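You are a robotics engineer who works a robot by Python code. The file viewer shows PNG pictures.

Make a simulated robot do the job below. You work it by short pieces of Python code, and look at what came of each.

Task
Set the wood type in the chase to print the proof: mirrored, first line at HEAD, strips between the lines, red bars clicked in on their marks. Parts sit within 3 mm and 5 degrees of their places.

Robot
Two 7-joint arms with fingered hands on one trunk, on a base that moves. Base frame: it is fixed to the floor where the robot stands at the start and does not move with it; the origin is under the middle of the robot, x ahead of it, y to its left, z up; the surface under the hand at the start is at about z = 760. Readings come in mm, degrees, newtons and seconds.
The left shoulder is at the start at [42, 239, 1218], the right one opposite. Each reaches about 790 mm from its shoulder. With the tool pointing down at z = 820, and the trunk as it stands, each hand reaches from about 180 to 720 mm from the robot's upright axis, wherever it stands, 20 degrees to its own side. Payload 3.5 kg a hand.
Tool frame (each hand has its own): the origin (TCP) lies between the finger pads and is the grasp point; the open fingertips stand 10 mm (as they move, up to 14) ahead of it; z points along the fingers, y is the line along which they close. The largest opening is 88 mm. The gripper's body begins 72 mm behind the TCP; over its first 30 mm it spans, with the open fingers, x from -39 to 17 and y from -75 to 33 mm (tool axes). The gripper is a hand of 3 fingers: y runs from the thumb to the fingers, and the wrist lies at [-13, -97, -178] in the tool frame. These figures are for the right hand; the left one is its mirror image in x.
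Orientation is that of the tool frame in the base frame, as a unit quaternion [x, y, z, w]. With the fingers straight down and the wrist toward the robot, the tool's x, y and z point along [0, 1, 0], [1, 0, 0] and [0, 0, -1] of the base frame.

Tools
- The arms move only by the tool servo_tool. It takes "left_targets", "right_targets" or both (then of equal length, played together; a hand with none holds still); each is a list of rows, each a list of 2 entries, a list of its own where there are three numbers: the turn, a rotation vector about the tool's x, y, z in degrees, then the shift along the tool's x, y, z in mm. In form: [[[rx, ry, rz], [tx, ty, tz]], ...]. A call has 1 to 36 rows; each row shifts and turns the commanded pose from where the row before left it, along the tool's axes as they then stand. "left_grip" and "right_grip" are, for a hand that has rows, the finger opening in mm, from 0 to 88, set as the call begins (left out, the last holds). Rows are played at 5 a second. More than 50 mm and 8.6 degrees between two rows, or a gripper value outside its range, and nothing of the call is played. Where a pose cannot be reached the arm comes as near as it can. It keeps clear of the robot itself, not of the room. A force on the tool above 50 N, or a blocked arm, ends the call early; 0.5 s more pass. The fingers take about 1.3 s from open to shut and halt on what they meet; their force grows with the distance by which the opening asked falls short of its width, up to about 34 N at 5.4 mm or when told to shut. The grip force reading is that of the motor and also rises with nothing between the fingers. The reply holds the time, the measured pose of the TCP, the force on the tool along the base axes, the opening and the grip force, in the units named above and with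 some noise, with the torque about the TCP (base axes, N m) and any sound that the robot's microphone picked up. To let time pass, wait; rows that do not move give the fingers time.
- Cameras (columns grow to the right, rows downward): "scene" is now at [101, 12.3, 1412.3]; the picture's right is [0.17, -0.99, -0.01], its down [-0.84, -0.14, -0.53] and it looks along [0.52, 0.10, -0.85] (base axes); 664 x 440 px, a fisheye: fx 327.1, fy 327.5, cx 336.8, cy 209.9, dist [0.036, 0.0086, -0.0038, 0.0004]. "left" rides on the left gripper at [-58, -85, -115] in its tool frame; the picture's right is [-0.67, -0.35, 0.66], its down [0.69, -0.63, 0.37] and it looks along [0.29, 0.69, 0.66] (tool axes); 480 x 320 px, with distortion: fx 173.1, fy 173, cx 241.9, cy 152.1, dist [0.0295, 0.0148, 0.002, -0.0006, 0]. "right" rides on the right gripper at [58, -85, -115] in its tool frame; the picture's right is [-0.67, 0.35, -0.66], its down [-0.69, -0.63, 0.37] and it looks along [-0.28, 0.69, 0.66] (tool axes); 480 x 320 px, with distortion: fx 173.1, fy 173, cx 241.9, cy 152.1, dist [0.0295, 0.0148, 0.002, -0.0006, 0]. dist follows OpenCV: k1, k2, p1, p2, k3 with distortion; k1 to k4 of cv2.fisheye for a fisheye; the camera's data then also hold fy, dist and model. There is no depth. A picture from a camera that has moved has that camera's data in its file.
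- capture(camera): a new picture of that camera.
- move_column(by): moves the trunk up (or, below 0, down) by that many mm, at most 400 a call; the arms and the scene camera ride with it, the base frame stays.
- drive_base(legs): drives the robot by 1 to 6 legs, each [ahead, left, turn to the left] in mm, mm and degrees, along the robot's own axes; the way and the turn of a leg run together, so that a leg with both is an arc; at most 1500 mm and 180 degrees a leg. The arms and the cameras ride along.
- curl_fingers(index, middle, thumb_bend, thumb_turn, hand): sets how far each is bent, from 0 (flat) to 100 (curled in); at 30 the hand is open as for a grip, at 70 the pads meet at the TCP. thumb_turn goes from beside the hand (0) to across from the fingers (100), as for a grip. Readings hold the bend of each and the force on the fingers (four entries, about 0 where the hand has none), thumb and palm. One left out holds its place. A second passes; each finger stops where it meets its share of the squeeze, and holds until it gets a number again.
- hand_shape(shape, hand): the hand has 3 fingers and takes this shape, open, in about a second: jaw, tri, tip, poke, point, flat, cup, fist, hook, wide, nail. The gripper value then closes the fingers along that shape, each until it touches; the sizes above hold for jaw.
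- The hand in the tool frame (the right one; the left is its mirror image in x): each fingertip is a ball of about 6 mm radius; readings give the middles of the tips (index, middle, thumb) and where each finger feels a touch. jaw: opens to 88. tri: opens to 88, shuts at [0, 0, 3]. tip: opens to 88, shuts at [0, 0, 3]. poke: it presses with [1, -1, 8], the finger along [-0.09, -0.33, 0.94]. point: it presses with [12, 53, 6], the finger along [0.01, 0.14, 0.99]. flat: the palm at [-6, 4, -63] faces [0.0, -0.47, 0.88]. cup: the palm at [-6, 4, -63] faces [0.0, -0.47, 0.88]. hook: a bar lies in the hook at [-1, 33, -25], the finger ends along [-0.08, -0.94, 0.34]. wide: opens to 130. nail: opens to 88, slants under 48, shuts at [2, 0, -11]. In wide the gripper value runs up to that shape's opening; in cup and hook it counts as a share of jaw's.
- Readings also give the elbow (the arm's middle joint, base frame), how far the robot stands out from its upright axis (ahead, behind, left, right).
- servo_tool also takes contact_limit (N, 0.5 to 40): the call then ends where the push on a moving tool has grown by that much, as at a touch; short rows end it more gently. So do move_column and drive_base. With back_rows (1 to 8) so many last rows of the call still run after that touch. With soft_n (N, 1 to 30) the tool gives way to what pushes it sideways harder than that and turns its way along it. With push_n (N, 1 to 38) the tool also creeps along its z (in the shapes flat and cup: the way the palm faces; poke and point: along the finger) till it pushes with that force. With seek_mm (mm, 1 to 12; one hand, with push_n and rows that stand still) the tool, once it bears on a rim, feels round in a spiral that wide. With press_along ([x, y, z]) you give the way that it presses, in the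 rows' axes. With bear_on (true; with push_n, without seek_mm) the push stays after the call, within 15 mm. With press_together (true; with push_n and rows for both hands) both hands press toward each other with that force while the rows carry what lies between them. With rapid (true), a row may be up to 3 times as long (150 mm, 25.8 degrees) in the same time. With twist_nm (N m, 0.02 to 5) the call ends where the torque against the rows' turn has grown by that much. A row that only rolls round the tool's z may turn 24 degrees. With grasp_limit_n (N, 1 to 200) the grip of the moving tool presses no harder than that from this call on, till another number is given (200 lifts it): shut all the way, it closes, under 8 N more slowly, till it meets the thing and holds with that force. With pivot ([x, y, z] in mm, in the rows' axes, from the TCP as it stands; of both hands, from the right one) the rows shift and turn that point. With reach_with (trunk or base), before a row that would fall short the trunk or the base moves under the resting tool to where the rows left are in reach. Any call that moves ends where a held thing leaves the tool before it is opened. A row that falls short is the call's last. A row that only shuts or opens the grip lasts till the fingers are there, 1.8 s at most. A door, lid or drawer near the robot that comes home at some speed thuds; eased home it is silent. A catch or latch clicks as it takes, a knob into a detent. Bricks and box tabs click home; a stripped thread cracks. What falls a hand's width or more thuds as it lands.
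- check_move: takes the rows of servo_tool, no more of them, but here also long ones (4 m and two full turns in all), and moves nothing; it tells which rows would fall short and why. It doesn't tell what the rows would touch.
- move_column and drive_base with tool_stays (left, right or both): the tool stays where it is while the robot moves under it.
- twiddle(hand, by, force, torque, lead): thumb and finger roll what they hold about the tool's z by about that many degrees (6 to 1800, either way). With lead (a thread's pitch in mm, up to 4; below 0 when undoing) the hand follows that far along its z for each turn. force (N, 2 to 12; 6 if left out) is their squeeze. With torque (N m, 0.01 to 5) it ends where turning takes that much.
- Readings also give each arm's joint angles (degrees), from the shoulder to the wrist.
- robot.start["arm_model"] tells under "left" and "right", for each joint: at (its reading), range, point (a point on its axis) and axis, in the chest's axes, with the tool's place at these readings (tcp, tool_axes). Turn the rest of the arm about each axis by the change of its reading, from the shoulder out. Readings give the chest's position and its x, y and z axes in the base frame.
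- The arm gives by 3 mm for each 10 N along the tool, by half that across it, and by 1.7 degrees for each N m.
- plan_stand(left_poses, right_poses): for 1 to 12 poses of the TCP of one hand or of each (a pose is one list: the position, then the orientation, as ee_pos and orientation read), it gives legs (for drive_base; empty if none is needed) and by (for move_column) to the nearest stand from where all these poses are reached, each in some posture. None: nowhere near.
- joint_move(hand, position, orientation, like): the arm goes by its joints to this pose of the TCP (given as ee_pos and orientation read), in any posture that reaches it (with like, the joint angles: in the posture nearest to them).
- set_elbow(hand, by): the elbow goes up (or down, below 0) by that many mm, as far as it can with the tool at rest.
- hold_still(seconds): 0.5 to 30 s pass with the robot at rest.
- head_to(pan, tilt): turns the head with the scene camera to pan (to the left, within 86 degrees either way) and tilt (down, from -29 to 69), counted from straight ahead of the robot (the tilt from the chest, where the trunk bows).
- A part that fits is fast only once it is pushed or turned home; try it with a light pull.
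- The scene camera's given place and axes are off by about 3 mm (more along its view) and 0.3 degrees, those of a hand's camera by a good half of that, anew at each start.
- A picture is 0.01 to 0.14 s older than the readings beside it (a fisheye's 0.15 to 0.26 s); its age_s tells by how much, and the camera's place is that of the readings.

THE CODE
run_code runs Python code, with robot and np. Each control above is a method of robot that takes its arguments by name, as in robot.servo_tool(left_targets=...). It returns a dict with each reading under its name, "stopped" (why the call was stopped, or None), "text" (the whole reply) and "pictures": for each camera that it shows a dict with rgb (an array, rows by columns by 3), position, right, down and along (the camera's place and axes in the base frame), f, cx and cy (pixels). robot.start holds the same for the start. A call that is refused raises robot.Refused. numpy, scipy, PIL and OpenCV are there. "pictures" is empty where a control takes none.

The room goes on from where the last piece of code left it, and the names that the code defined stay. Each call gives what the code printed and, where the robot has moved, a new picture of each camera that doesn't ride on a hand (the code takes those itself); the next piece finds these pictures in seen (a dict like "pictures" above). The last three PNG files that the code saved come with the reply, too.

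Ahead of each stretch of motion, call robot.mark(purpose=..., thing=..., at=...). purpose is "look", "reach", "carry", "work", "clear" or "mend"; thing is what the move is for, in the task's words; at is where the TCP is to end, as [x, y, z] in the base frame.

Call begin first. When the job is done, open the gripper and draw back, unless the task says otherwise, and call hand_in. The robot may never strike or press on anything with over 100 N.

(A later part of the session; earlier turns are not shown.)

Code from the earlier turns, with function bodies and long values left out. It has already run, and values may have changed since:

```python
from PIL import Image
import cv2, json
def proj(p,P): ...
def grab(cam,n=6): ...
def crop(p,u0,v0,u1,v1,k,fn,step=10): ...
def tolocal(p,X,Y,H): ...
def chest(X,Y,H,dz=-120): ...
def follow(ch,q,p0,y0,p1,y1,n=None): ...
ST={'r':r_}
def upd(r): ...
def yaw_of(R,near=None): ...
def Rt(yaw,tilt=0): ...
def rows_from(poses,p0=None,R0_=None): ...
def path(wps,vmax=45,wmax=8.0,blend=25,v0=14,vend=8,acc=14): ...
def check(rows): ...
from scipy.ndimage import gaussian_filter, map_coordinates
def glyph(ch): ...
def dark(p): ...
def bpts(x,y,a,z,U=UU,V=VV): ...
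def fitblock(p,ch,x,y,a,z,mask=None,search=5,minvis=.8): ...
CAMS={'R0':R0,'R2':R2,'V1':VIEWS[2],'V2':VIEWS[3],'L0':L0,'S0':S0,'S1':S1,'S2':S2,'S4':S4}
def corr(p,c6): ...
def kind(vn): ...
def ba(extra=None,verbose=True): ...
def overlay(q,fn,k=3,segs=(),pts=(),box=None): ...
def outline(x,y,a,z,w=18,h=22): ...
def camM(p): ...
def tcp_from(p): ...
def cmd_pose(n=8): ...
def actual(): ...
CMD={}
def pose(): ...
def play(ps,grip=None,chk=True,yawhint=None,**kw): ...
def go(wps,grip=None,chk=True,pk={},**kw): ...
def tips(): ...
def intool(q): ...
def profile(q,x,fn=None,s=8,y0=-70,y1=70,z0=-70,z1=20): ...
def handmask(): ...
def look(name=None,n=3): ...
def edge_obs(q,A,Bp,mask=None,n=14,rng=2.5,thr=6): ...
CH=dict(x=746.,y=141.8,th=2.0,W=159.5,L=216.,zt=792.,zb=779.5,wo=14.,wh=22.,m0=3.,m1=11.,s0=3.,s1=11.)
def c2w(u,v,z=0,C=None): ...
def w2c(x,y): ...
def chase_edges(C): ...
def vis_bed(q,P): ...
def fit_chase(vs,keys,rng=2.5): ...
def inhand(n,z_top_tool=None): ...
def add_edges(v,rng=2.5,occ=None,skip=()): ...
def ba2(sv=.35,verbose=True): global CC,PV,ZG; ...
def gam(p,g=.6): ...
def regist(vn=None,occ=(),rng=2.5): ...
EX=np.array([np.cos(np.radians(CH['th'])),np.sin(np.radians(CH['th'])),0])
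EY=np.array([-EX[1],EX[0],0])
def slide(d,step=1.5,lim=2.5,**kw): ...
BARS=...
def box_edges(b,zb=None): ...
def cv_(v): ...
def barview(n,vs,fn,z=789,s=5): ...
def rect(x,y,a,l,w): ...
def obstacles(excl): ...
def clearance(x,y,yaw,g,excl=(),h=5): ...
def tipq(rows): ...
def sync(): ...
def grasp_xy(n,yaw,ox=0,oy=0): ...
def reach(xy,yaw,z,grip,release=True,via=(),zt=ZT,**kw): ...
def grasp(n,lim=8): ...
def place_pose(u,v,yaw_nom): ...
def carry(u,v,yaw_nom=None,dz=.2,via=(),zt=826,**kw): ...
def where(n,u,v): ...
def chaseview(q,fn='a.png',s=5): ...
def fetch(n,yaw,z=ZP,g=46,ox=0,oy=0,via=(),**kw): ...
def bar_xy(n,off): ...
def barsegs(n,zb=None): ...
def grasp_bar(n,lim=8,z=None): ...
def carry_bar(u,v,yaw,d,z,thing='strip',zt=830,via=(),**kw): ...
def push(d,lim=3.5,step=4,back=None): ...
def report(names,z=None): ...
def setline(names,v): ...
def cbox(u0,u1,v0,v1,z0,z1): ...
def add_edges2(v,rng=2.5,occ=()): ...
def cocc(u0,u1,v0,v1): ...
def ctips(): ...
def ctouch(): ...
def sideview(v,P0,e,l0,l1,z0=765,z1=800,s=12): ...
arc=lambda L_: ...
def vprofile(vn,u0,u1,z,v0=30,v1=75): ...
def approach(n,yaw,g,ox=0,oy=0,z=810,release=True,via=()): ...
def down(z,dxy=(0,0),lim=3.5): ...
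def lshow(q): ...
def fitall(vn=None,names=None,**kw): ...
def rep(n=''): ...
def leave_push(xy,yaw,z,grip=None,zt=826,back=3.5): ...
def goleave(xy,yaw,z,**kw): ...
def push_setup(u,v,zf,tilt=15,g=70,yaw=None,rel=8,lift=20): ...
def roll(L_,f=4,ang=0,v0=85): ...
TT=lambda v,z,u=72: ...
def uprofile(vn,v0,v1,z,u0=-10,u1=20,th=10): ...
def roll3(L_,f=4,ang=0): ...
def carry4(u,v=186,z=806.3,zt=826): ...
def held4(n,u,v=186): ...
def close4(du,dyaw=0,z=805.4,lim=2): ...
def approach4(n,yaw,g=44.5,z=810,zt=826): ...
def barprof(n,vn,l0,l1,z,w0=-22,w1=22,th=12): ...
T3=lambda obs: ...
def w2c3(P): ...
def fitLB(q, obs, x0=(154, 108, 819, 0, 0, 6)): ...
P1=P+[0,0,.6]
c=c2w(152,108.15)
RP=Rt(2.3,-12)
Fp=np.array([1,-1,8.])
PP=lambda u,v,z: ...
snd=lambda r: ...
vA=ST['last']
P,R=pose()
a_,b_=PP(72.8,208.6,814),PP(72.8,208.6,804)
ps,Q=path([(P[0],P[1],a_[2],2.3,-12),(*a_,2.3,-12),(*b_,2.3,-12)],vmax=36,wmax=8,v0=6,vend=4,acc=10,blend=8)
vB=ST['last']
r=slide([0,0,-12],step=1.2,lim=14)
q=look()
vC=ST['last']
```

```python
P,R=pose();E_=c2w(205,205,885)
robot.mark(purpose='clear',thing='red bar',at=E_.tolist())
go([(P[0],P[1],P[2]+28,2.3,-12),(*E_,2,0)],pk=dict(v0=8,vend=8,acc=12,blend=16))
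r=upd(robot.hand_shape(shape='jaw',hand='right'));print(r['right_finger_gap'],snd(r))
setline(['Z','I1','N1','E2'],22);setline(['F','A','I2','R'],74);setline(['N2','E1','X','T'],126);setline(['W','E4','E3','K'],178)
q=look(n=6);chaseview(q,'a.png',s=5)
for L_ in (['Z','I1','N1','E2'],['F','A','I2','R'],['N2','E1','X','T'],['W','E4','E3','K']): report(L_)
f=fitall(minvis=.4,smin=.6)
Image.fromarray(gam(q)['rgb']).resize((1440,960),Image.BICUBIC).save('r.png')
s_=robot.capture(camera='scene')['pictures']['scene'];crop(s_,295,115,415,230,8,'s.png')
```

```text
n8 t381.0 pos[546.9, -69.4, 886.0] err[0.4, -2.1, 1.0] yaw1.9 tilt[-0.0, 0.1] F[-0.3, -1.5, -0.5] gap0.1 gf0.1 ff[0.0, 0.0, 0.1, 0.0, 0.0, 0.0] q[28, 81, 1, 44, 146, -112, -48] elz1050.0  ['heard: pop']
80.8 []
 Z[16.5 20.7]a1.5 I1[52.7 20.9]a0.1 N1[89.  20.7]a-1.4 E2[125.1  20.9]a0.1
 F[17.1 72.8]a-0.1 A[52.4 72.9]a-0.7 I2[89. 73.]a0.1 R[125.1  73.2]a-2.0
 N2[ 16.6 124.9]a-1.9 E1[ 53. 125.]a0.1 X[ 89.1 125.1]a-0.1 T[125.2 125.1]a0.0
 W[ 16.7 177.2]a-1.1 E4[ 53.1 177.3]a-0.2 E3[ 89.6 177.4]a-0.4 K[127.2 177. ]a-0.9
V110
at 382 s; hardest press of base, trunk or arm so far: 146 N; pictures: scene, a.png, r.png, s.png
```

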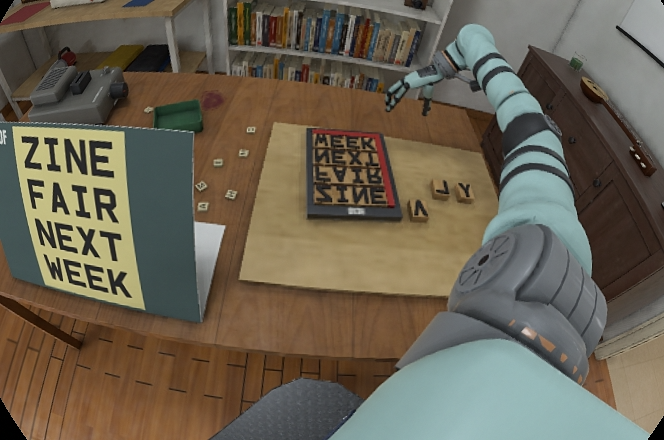

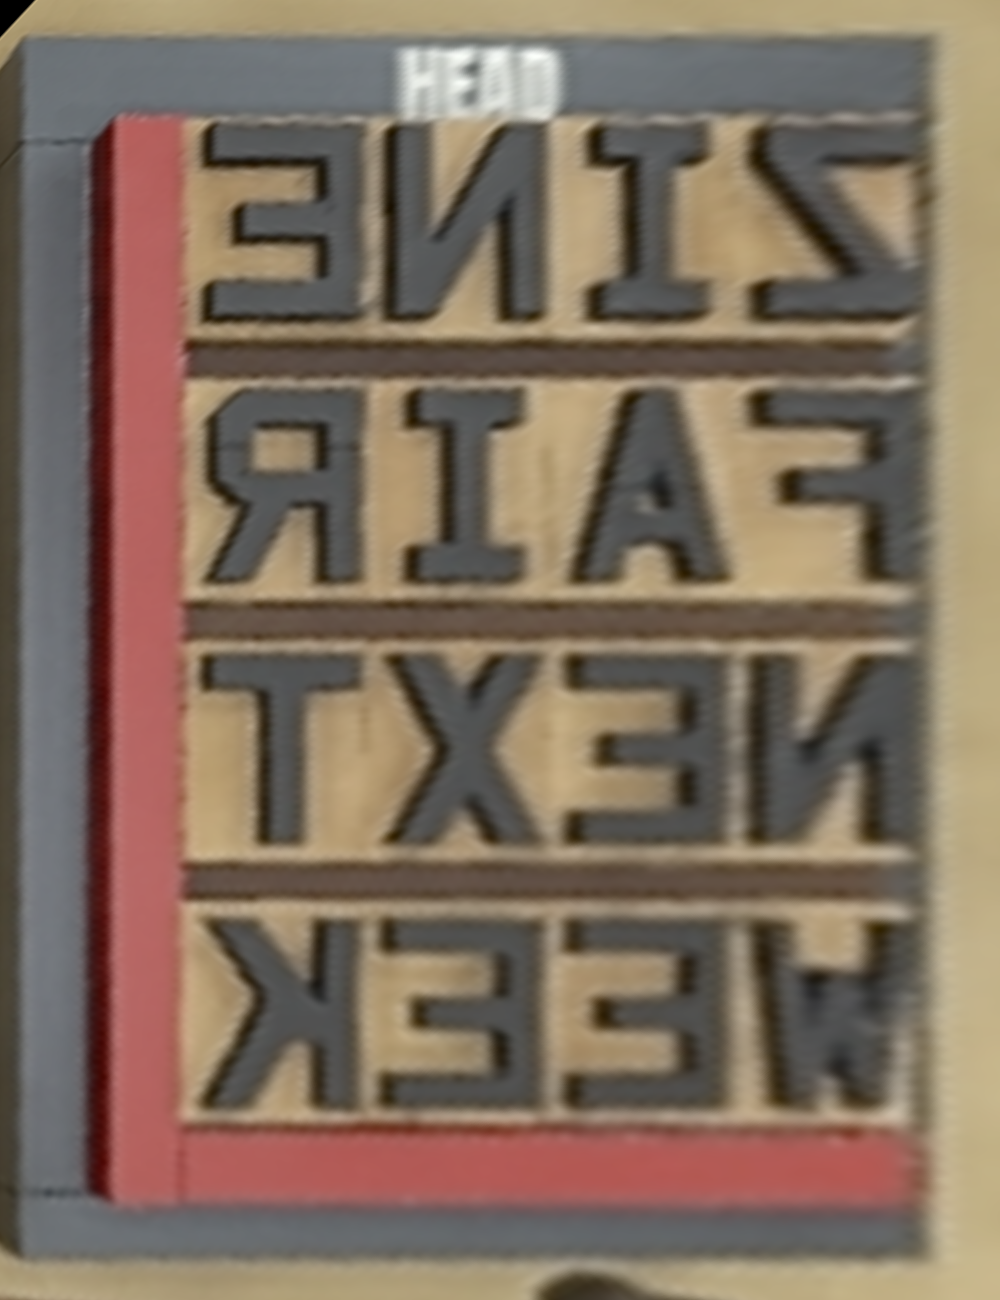

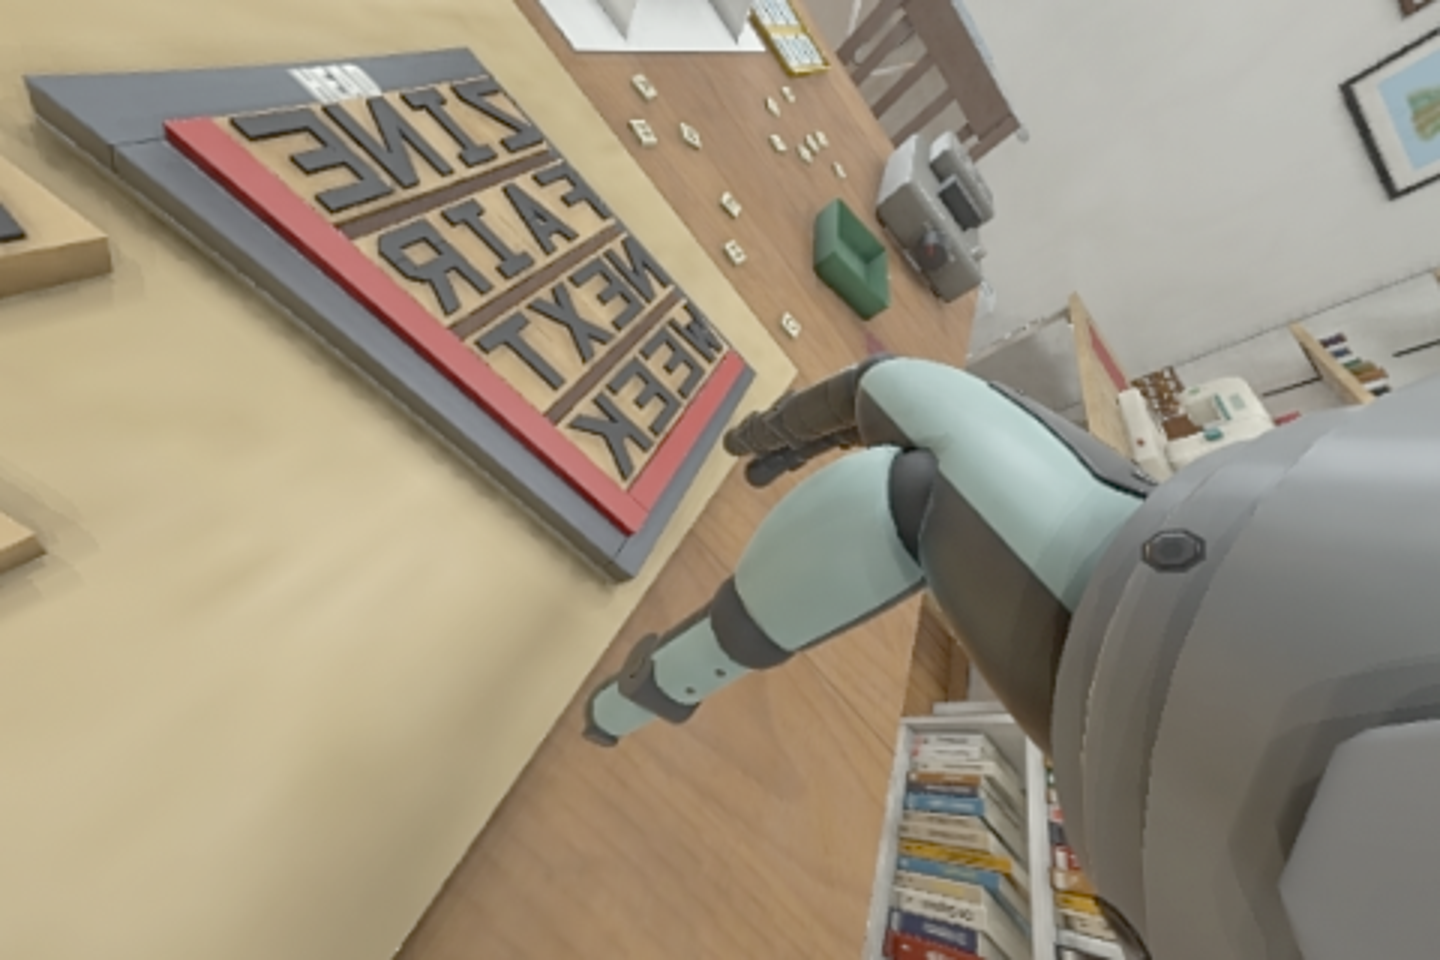

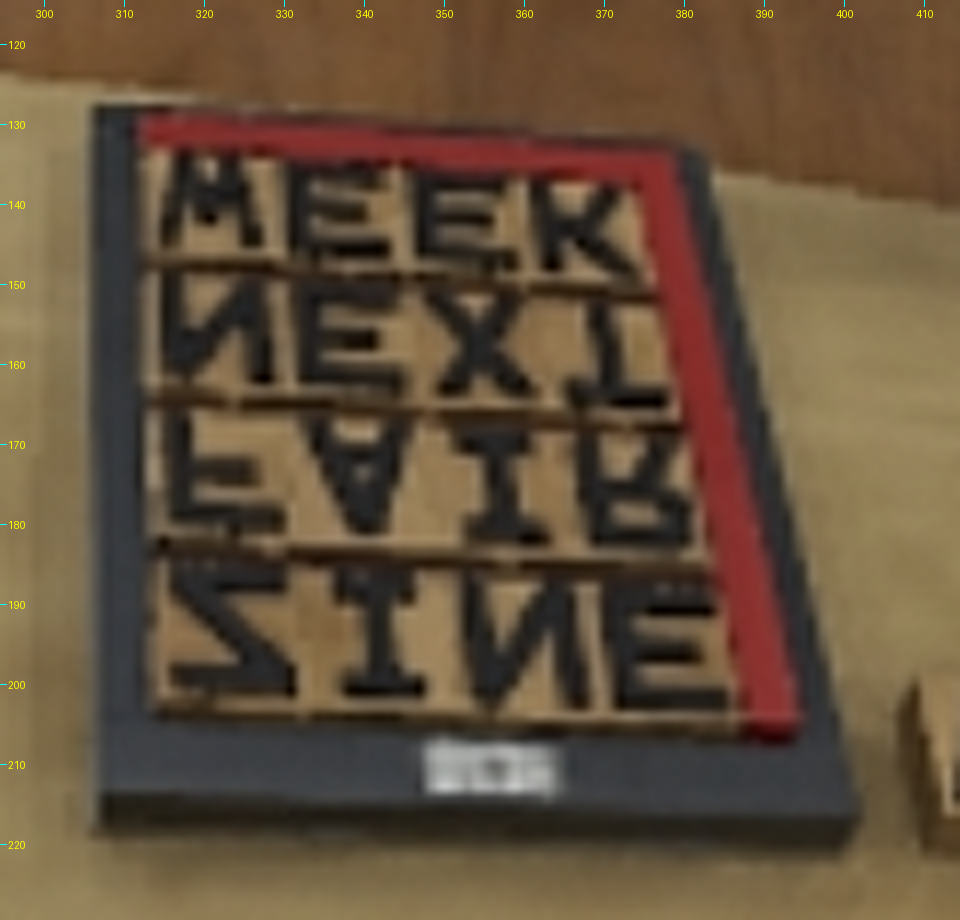

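```python
print(vA,vB,vC,ST['last'])
def rectv(vn,u0,u1,v0,v1,z,s=14):
    q=gam(cv_(vn),.7);U,V=np.meshgrid(np.arange(u0,u1,1/s)[::-1],np.arange(v0,v1,1/s))
    P=c2w(0,0,z)-U[...,None]*EX-V[...,None]*EY;uv=np.nan_to_num(proj(q,P),nan=-10).astype(np.float32)
    im=cv2.remap(q['rgb'],uv[...,0],uv[...,1],cv2.INTER_CUBIC);cv2.putText(im,vn,(4,18),0,.7,(255,255,0),2);return im
ims=[rectv(v,125,170,185,230,799.5,s=12) for v in ['V105',vB,vC,ST['last']]]
Image.fromarray(np.vstack([np.hstack(ims[:2]),np.hstack(ims[2:])])).save('a.png')
for v in ['V105','V106',vA,vB,vC,ST['last']]:
    print(v,w2c3(CAMS[v]['position']).round(0))
    for v0,v1 in ((5,25),(50,70),(150,170),(190,210)):
        try: print('   ',v0,uprofile(v,v0,v1,791.8,130,178,th=14))
        except Exception as e: print('   ',v0,'-')
```

```text
V107 V108 V109 V110
V105 [238.  66. 940.]
    5 [(131.3, 22), (141.0, 27), (155.7, 70), (160.5, 64), (174.2, 34)]
    50 [(134.7, 15), (136.8, 47), (141.0, 29), (155.9, 67), (160.7, 51), (174.1, 43)]
    150 [(156.2, 33), (161.0, 31), (174.2, 18)]
    190 [(137.2, 25), (142.0, 17), (156.3, 40), (161.2, 23), (174.4, 15)]
V106 [262.  53. 906.]
    5 [(137.8, 25), (152.3, 59), (160.1, 50), (174.0, 25)]
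    50 [(133.4, 33), (137.9, 24), (152.5, 54), (160.4, 40), (173.8, 32)]
    150 [(144.6, 22), (173.7, 15)]
    190 [(133.4, 19), (138.3, 24), (153.0, 36), (160.7, 21)]
V107 [261.  53. 902.]
    5 [(137.2, 25), (151.9, 63), (159.6, 48), (173.5, 26)]
    50 [(132.5, 33), (137.3, 22), (151.9, 54), (159.7, 38), (173.3, 34)]
    150 [(145.6, 28), (172.9, 15)]
    190 [(132.1, 24), (137.3, 24), (152.0, 37), (159.7, 19)]
V108 [181. 152. 907.]
    5 []
    50 []
    150 [(143.7, 134), (158.2, 113), (161.0, 44), (173.4, 63), (175.6, 40)]
    190 [(139.6, 16), (143.0, 72), (158.3, 68), (161.1, 28), (167.9, 14)]
V109 [183. 154. 904.]
    5 []
    50 []
    150 [(143.7, 132), (158.3, 112), (161.3, 42), (173.7, 64), (176.2, 58)]
    190 [(139.3, 15), (143.1, 74), (158.4, 71), (161.3, 30), (170.3, 14)]
V110 [ 289.  149. 1001.]
    5 [(138.2, 18), (153.0, 50), (157.9, 42), (171.9, 22)]
    50 [(131.5, 15), (133.9, 41), (138.4, 21), (153.2, 46), (158.1, 35), (172.0, 24)]
    150 [(153.6, 42), (158.8, 29), (172.2, 29)]
    190 [(153.6, 41), (158.8, 26), (172.2, 24)]
at 382 s; hardest press of base, trunk or arm so far: 146 N; pictures: a.png
```

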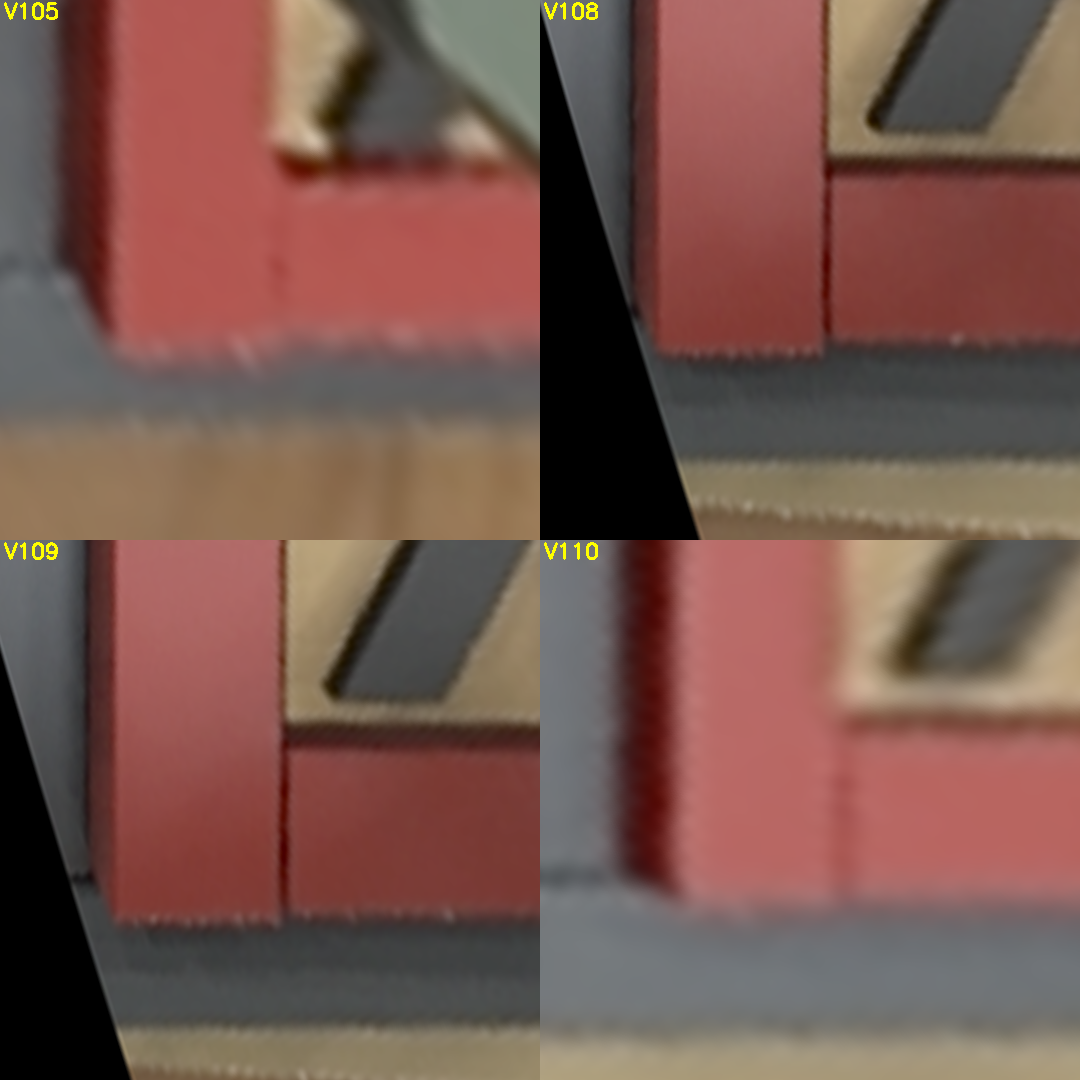

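```python
robot.mark(purpose='mend',thing='red bar',at=PP(74.5,209.6,798).tolist())
r=upd(robot.hand_shape(shape='poke',hand='right'))
a_,b_=PP(74.5,209.6,822),PP(74.5,209.6,803)
ps,Q=path([(*a_,2.3,-12),(*b_,2.3,-12)],vmax=40,wmax=8,v0=14,vend=4,acc=10,blend=12)
r=play(ps,None,True,2.3);print(snd(r))
q=look();vD=ST['last'];print(ctips(),w2c3(ST['act'][0]+ST['act'][1]@Fp).round(1))
ims=[rectv(v,125,170,185,230,799.5,s=12) for v in [vB,vC,vD]];ims2=[rectv(v,-10,35,185,230,799.5,s=12) for v in [vB,vC,vD]]
Image.fromarray(np.vstack([np.hstack(ims),np.hstack(ims2)])).save('a.png')
for v in [vB,vC,vD]: print(v,[(float(a),b) for a,b in vprofile(v,136,141,799.5,192,232)],[(float(a),b) for a,b in vprofile(v,148,155,799.5,192,232)],[(float(a),b) for a,b in vprofile(v,4,8,799.5,192,232)],uprofile(v,204,212,799.5,138,165))
```

```text
n8 t385.6 pos[675.5, -70.2, 810.5] err[-0.9, -1.6, -0.5] yaw2.1 tilt[-11.6, 0.2] F[-0.5, 0.8, -0.8] gap0.0 gf0.0 ff[0.0, 0.1, 0.1, 0.0, 0.0, 0.0] q[33, 65, 0, 48, 136, -97, -52] elz980.2  
TRUNK moved to [750.6, 655.2, 1094.6] left elbow [1093.1, 759.1, 815.9] [27.2, 17.1, 14.5, 119.6, 53.8, -128.7, 43.1]
[]
[[74.0, 209.1, 808.5], [86.1, 218.8, 849.4], [84.2, 206.0, 843.6]] [ 75.5 211.1 802.5]
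V108 [(196.2, 51), (197.8, 59), (199.6, 34), (213.4, 26), (223.5, 43), (228.8, 41)] [(214.5, 34), (223.5, 45), (227.6, 31)] [(193.0, 19), (196.5, 33), (198.3, 62), (214.1, 21), (225.1, 31), (231.2, 17)] [(146.5, 58), (160.0, 40), (161.9, 25), (164.3, 16)]
V109 [(198.6, 48), (200.2, 56), (202.5, 35), (216.3, 25), (225.7, 52), (230.7, 33)] [(216.9, 34), (225.7, 48), (229.5, 33)] [(193.0, 16), (198.6, 44), (200.5, 48), (216.5, 16), (227.1, 22)] [(146.7, 67), (160.3, 41), (162.4, 24)]
V111 [(198.6, 48), (200.2, 62), (202.5, 35), (216.3, 28), (225.8, 43), (231.2, 43)] [(216.9, 39), (225.9, 39), (230.0, 31)] [(194.0, 20), (198.5, 44), (200.6, 65), (202.6, 28), (217.1, 16), (227.6, 23)] [(146.3, 68), (160.0, 54), (162.7, 25)]
at 386 s; hardest press of base, trunk or arm so far: 146 N; pictures: scene, a.png
```

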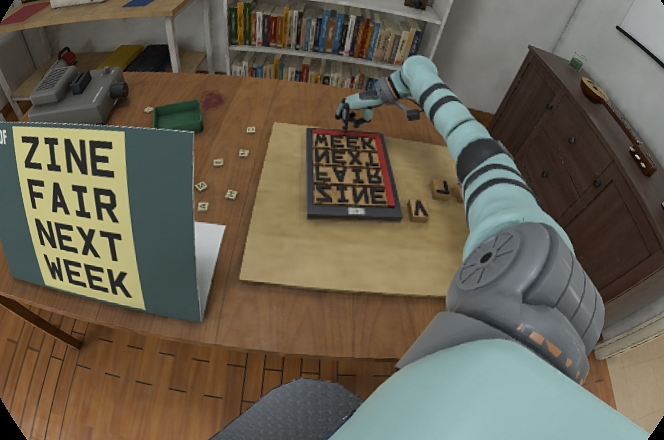

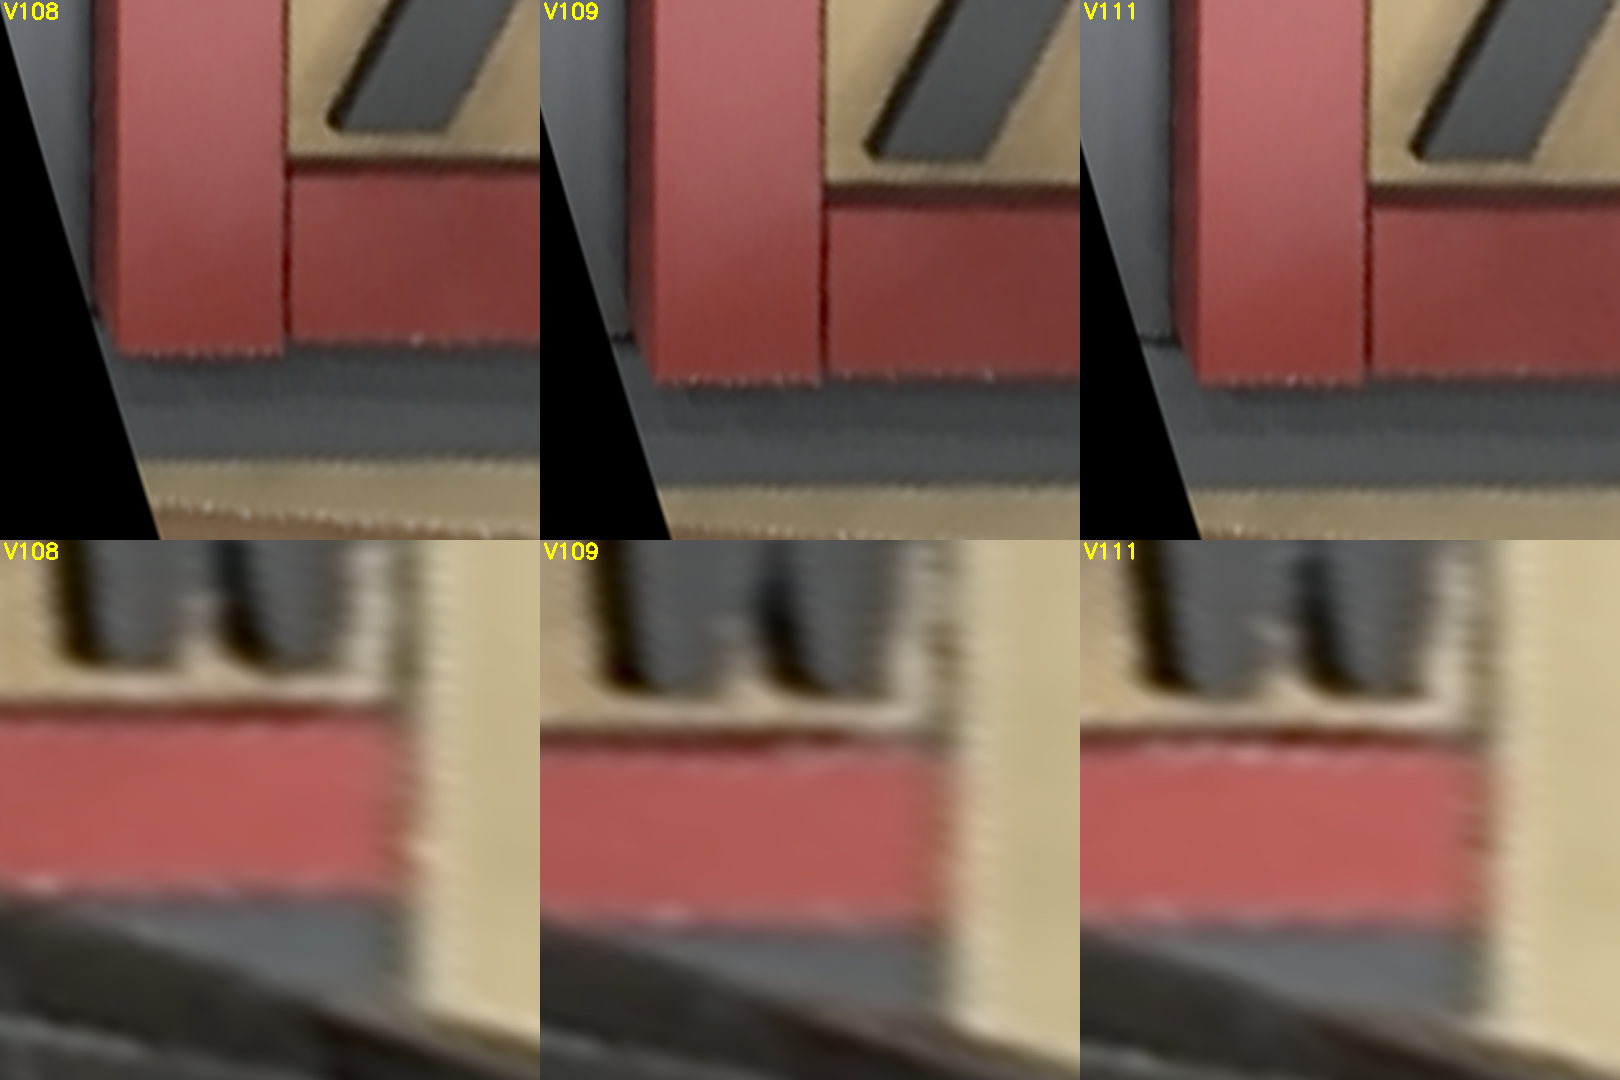

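```python
P,R=pose();P1=P+EY*1.1+EX*.5
dn=(R.T@np.array([0,0,-1.])).tolist()
r=play([(P1+[0,0,-1],R),(P1+[0,0,-2],R)]+[(P1+[0,0,-3],R)]*7,push_n=15,press_along=dn)
print(snd(r),ctips(),ctouch(),r['stopped']);print([l for l in r['text'].split('\n') if not l.startswith(('left_','right_'))])
```

```text
n9 t387.6 pos[676.1, -68.3, 808.5] err[-0.7, -1.2, 8.3] yaw2.0 tilt[-12.2, -0.1] F[-2.1, -3.1, 15.7] gap0.0 gf0.1 ff[15.7, 0.0, 0.0, 0.0, 0.0, 0.1] q[34, 65, 0, 47, 136, -96, -53] elz980.0  ['right_mean force: [-0.91, -3.44, 15.79]', 'right_touch: [[3.9, 1.9, 9.0], -, -]', 'heard: snap']
['heard: snap'] [[75.1, 207.2, 798.7], [85.7, 217.3, 838.5], [83.8, 204.5, 832.7]] [[71.1, 205.2, 791.8], None, None] None
['time: 387.6', "right joints allow a turn about the tool's z of: [60.0, -20.0]", 'trunk travel left (down, up): [-174.0, 281.0]', 'robot x, y, heading: [726.9, 682.1, -47.3]', 'stands out: [561.0, 265.0, 378.0, 709.0]', 'chest position: [750.5, 658.4, 1094.1]', 'chest axes: [[0.6627, -0.7197, -0.2073], [0.7356, 0.6774, -0.0003], [0.1406, -0.1523, 0.9783]]', 'head pan, tilt: [-45.1, 44.1]', 'heard: snap', 'hardest press of base, trunk or arm so far: 146 N', 'stops so far: 1']
at 388 s; hardest press of base, trunk or arm so far: 146 N; pictures: scene
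```

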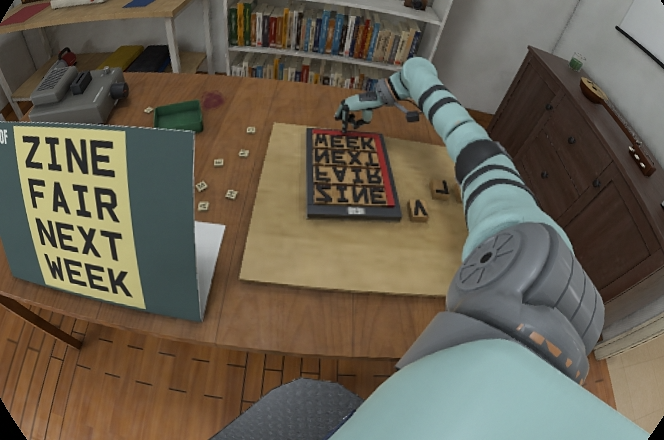

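```python
q=look();vE=ST['last']
P,R=pose()
robot.mark(purpose='clear',thing='red bar',at=(P+[0,0,18]).tolist())
r=play([(P-EY*min(1,t/4)*1.0-EX*min(1,t/4)*.4+[0,0,t],R) for t in (1,2,3,4,5,6,7,8,9,10,11.5,13)])
print(snd(r),ctips(),ctouch())
q=look();vF=ST['last']
for v in [vD,vE,vF]: print(v,[(float(a),b) for a,b in vprofile(v,136,141,799.5,192,232)],[(float(a),b) for a,b in vprofile(v,148,155,799.5,192,232)],[(float(a),b) for a,b in vprofile(v,4,8,799.5,192,232)],uprofile(v,204,212,799.5,138,165))
ims=[rectv(v,125,170,185,230,799.5,s=12) for v in [vD,vE,vF]];ims2=[rectv(v,-10,35,185,230,799.5,s=12) for v in [vD,vE,vF]]
Image.fromarray(np.vstack([np.hstack(ims),np.hstack(ims2)])).save('a.png')
```

```text
n12 t390.4 pos[676.4, -68.3, 812.2] err[-0.1, -0.2, -1.0] yaw2.5 tilt[-11.8, -0.0] F[0.3, 0.6, -0.1] gap0.0 gf0.1 ff[0.1, 0.1, 0.0, 0.0, 0.1, 0.0] q[33, 65, 1, 48, 136, -97, -52] elz984.2  ['heard: pop']
['heard: pop'] [[75.5, 208.3, 810.7], [86.1, 218.3, 851.5], [85.9, 205.2, 846.3]] []
V111 [(198.6, 48), (200.2, 62), (202.5, 35), (216.3, 28), (225.8, 43), (231.2, 43)] [(216.9, 39), (225.9, 39), (230.0, 31)] [(194.0, 20), (198.5, 44), (200.6, 65), (202.6, 28), (217.1, 16), (227.6, 23)] [(146.3, 68), (160.0, 54), (162.7, 25)]
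V112 [(197.5, 53), (199.0, 56), (201.5, 35), (215.2, 25), (224.5, 50), (229.3, 36)] [(215.7, 37), (224.4, 51), (228.0, 34)] [(198.0, 41), (199.7, 54), (201.9, 27), (215.4, 17), (225.8, 23)] [(146.3, 66), (160.0, 43), (162.7, 21)]
V113 [(197.0, 55), (198.6, 56), (201.3, 34), (214.9, 28), (224.1, 51), (229.4, 46)] [(215.3, 38), (224.1, 53), (228.4, 33)] [(194.2, 12), (196.5, 41), (199.0, 76), (201.3, 33), (214.9, 17), (226.0, 28)] [(145.7, 69), (159.2, 47), (161.9, 24)]
at 390 s; hardest press of base, trunk or arm so far: 146 N; pictures: scene, a.png
```

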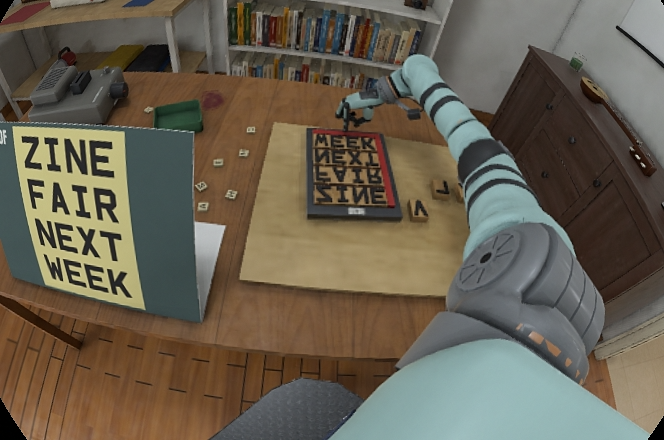

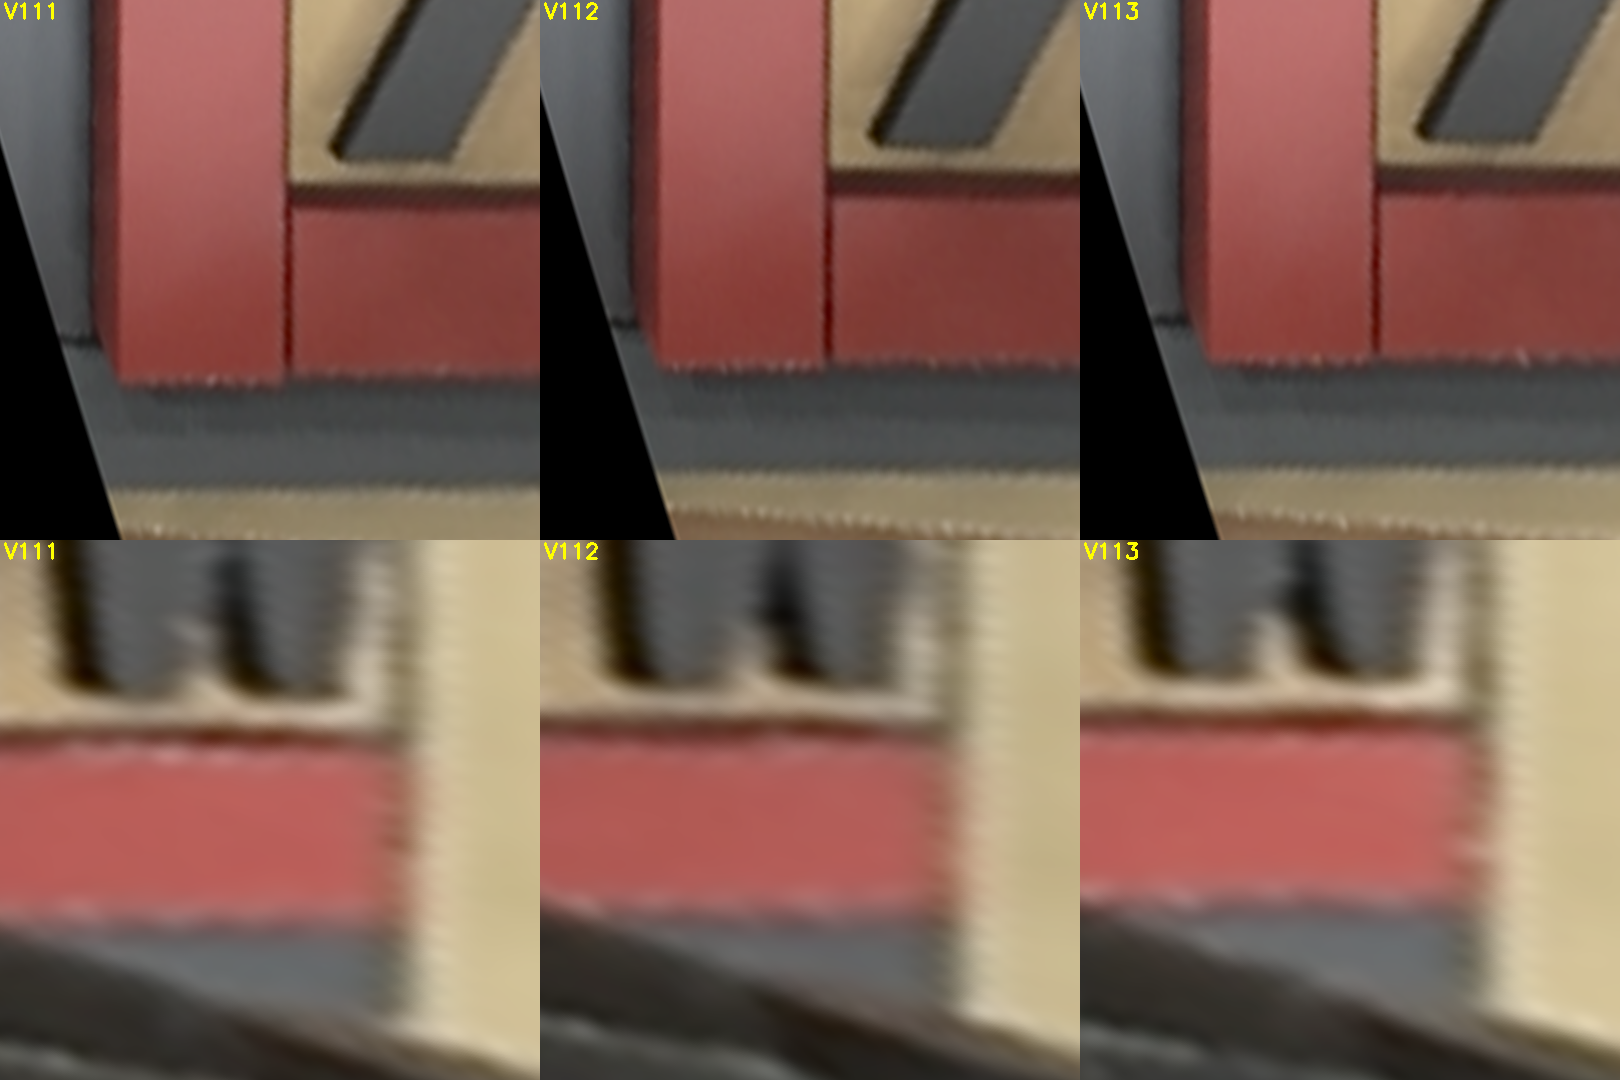

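```python
c_=robot.capture(camera='right');print(c_['text'][:600]);print(c_.keys())
q=look(n=10);vG=ST['last']
crop(gam(q,.6),140,235,215,320,12,'a.png');crop(gam(q,.6),205,125,265,195,14,'r.png')
s_=grab('scene',8);crop(gam(s_,.7),300,120,390,150,14,'s.png')
```

```text
taken
dict_keys(['stopped', 'text', 'taken', 'pictures'])
at 390 s; hardest press of base, trunk or arm so far: 146 N; pictures: a.png, r.png, s.png
```

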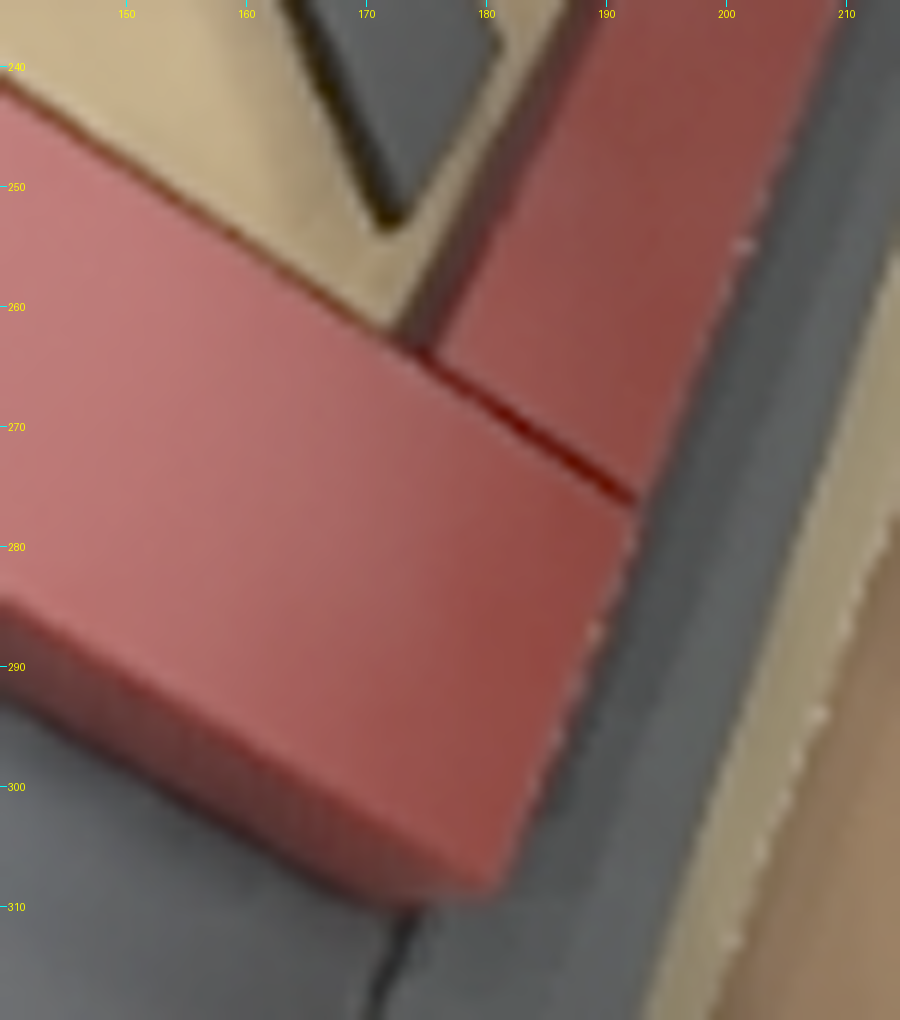

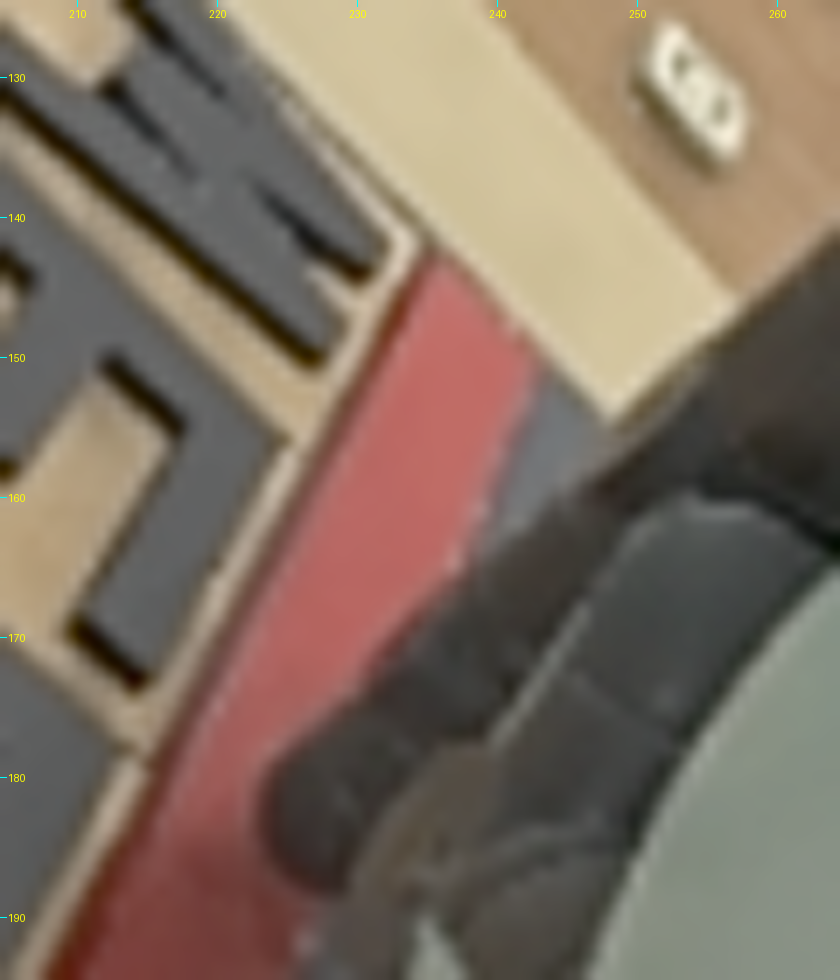

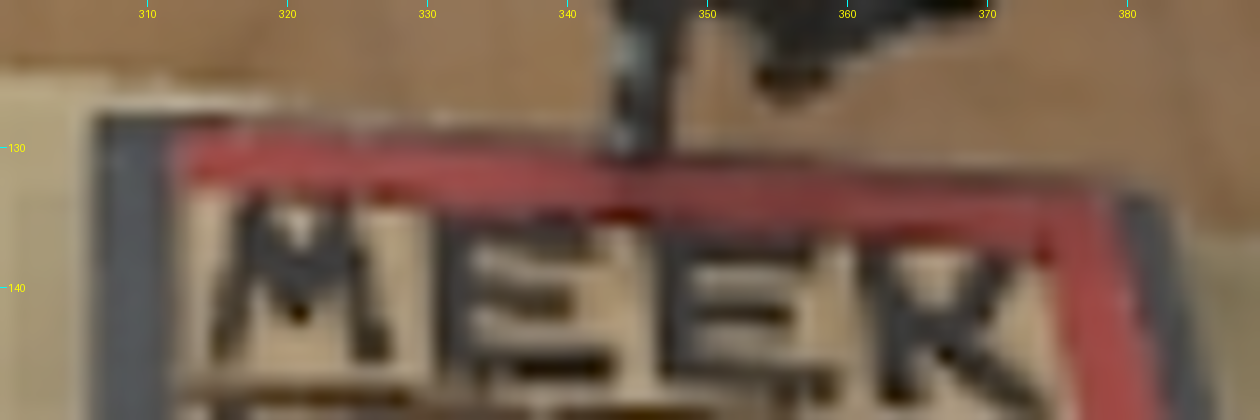

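```python
def prof(vn,ax,a0,a1,b0,b1,z=799.5):
    q=cv_(vn);A,Bm=np.meshgrid(np.arange(a0,a1,.05),np.arange(b0,b1,.25),indexing='ij')
    U,V=(A,Bm) if ax=='u' else (Bm,A)
    P=c2w(0,0,z)-U[...,None]*EX-V[...,None]*EY;uv=proj(q,P).astype(np.float32)
    return A[:,0],cv2.remap(q['rgb'].astype(np.float32),uv[...,0],uv[...,1],cv2.INTER_CUBIC).mean(1)
def edge(x,I,x0,w=1.2):
    g=np.linalg.norm(np.gradient(gaussian_filter(I,(3,0)),axis=0),axis=1);m=abs(x-x0)<w;i=np.argmax(g*m);m=abs(x-x[i])<.6
    return float((x[m]*g[m]**2).sum()/(g[m]**2).sum())
import PIL.ImageDraw as ID
for vn,dv in [(vB,-2.4),(vC,0),(vD,0),(vE,-1.1),(vF,-1.5),(vG,-1.5)]:
    x,I=prof(vn,'u',141,151,204+dv,212+dv);R_=I[:,0];base=np.linspace(R_[:30].mean(),R_[-30:].mean(),len(R_));gap=((base-R_)/base).clip(0)[50:150].sum()*.05
    out=[]
    for u0,u1 in ((136,142),(110,116),(30,37),(3,9)):
        x,I=prof(vn,'v',192,222,u0,u1);e1=edge(x,I,200.3+dv,.9);e2=edge(x,I,216.4+dv);out.append(round(e2-e1,2))
    x,I=prof(vn,'v',192,222,136,142);eS=edge(x,I,216.4+dv);x,I=prof(vn,'v',192,222,149,156);eL=edge(x,I,216.9+dv)
    print(vn,'dark gap u',round(gap,2),'block edge to bar foot edge',out,'SB-LB',round(eS-eL,2),CAMS[vn]['position'].round(0))
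```

```text
V108 dark gap u 0.4 block edge to bar foot edge [15.55, 15.59, 16.25, 15.93] SB-LB -1.12 [568. -14. 907.]
V109 dark gap u 0.45 block edge to bar foot edge [16.12, 16.29, 16.25, 15.9] SB-LB -0.65 [567. -16. 904.]
V111 dark gap u 0.38 block edge to bar foot edge [16.08, 16.0, 16.4, 15.9] SB-LB -0.68 [567. -17. 906.]
V112 dark gap u 0.41 block edge to bar foot edge [16.24, 16.23, 16.48, 15.79] SB-LB -0.54 [567. -14. 903.]
V113 dark gap u 0.39 block edge to bar foot edge [16.21, 16.11, 16.39, 16.3] SB-LB -0.44 [567. -15. 907.]
V114 dark gap u 0.39 block edge to bar foot edge [16.21, 16.1, 16.39, 16.29] SB-LB -0.44 [567. -15. 907.]
at 390 s; hardest press of base, trunk or arm so far: 146 N; pictures: none, as the robot has not moved
```

```python
def sbstate(n=5):
    q=look(n=n);vn=ST['last'];x,I=prof(vn,'v',192,222,149,156);eL=edge(x,I,216,2.8);dv=eL-216.9
    out=[]
    for u0,u1 in ((136,142),(110,116),(30,37),(3,9)):
        x,I=prof(vn,'v',192,222,u0,u1);out.append(round(edge(x,I,216.4+dv)-edge(x,I,200.3+dv,.9),2))
    x,I=prof(vn,'v',192,222,136,142);eS=edge(x,I,216.4+dv)
    x,I=prof(vn,'u',141,151,204+dv,212+dv);R_=I[:,0];base=np.linspace(R_[:30].mean(),R_[-30:].mean(),len(R_));gap=((base-R_)/base).clip(0)[50:150].sum()*.05
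    print(vn,'gap',round(gap,2),out,'SB-LB',round(eS-eL,2))
P,R=pose();P1=P+EY*.8
robot.mark(purpose='mend',thing='red bar',at=(P1+[0,0,-6]).tolist())
dn=(R.T@(np.array([0,0,-1.])*np.cos(np.radians(22))-EY*np.sin(np.radians(22)))).tolist()
r=play([(P1+[0,0,-2],R),(P1+[0,0,-3.5],R)]+[(P1+[0,0,-4.5],R)]*12,push_n=13,press_along=dn)
print(snd(r),ctips(),ctouch(),r['stopped']);sbstate()
```

```text
n14 t393.6 pos[677.7, -70.2, 807.8] err[0.9, -0.3, 6.2] yaw2.4 tilt[-12.1, -0.0] F[-2.0, 3.5, 12.5] gap0.0 gf0.1 ff[13.4, 0.0, 0.1, 0.0, 0.0, 0.0] q[35, 64, 0, 45, 136, -98, -54] elz983.0  ['right_mean force: [-1.2, 4.06, 12.73]', 'right_touch: [[3.8, 2.5, 9.1], -, -]', 'heard: snap']
['heard: snap'] [[75.1, 210.1, 799.1], [85.8, 220.1, 839.9], [84.8, 208.0, 834.0]] [[70.5, 208.1, 793.2], None, None] None
V115 gap 0.41 [16.32, 16.32, 16.22, 15.6] SB-LB -0.32
at 394 s; hardest press of base, trunk or arm so far: 146 N; pictures: scene
```

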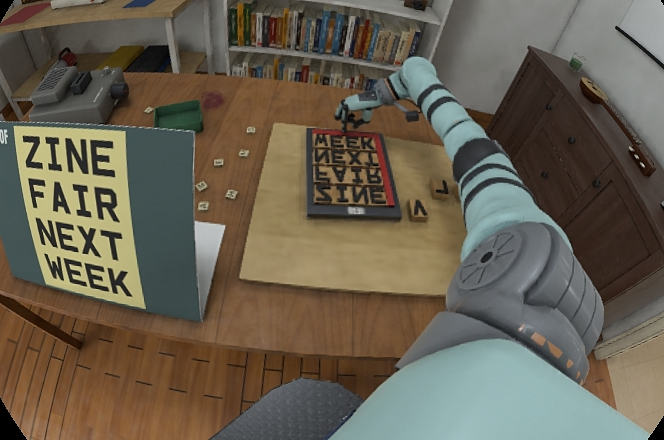

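```python
P,R=pose()
robot.mark(purpose='mend',thing='red bar',at=(P+[0,0,4]).tolist())
r=play([(P+[0,0,t]+EY*t*.15,R) for t in (1,2,3,3.8)]+[(P+[0,0,4.2]+EY*.63,R)]*12)
print(snd(r),ctouch());sbstate()
```

```text
n16 t397.3 pos[677.2, -69.4, 806.3] err[0.3, -0.1, 0.5] yaw2.5 tilt[-11.8, -0.0] F[0.4, 0.3, 2.3] gap0.0 gf0.0 ff[2.6, 0.0, 0.0, 0.0, 0.0, 0.1] q[34, 64, 1, 47, 136, -97, -53] elz980.1  ['right_mean force: [0.97, -0.51, 4.82]', 'right_touch: [[7.3, -9.2, 4.4], -, -]']
[] [[82.9, 204.1, 799.6], None, None]
V116 gap 0.41 [16.52, 16.54, 16.4, 16.12] SB-LB -0.24
at 397 s; hardest press of base, trunk or arm so far: 146 N; pictures: scene
```

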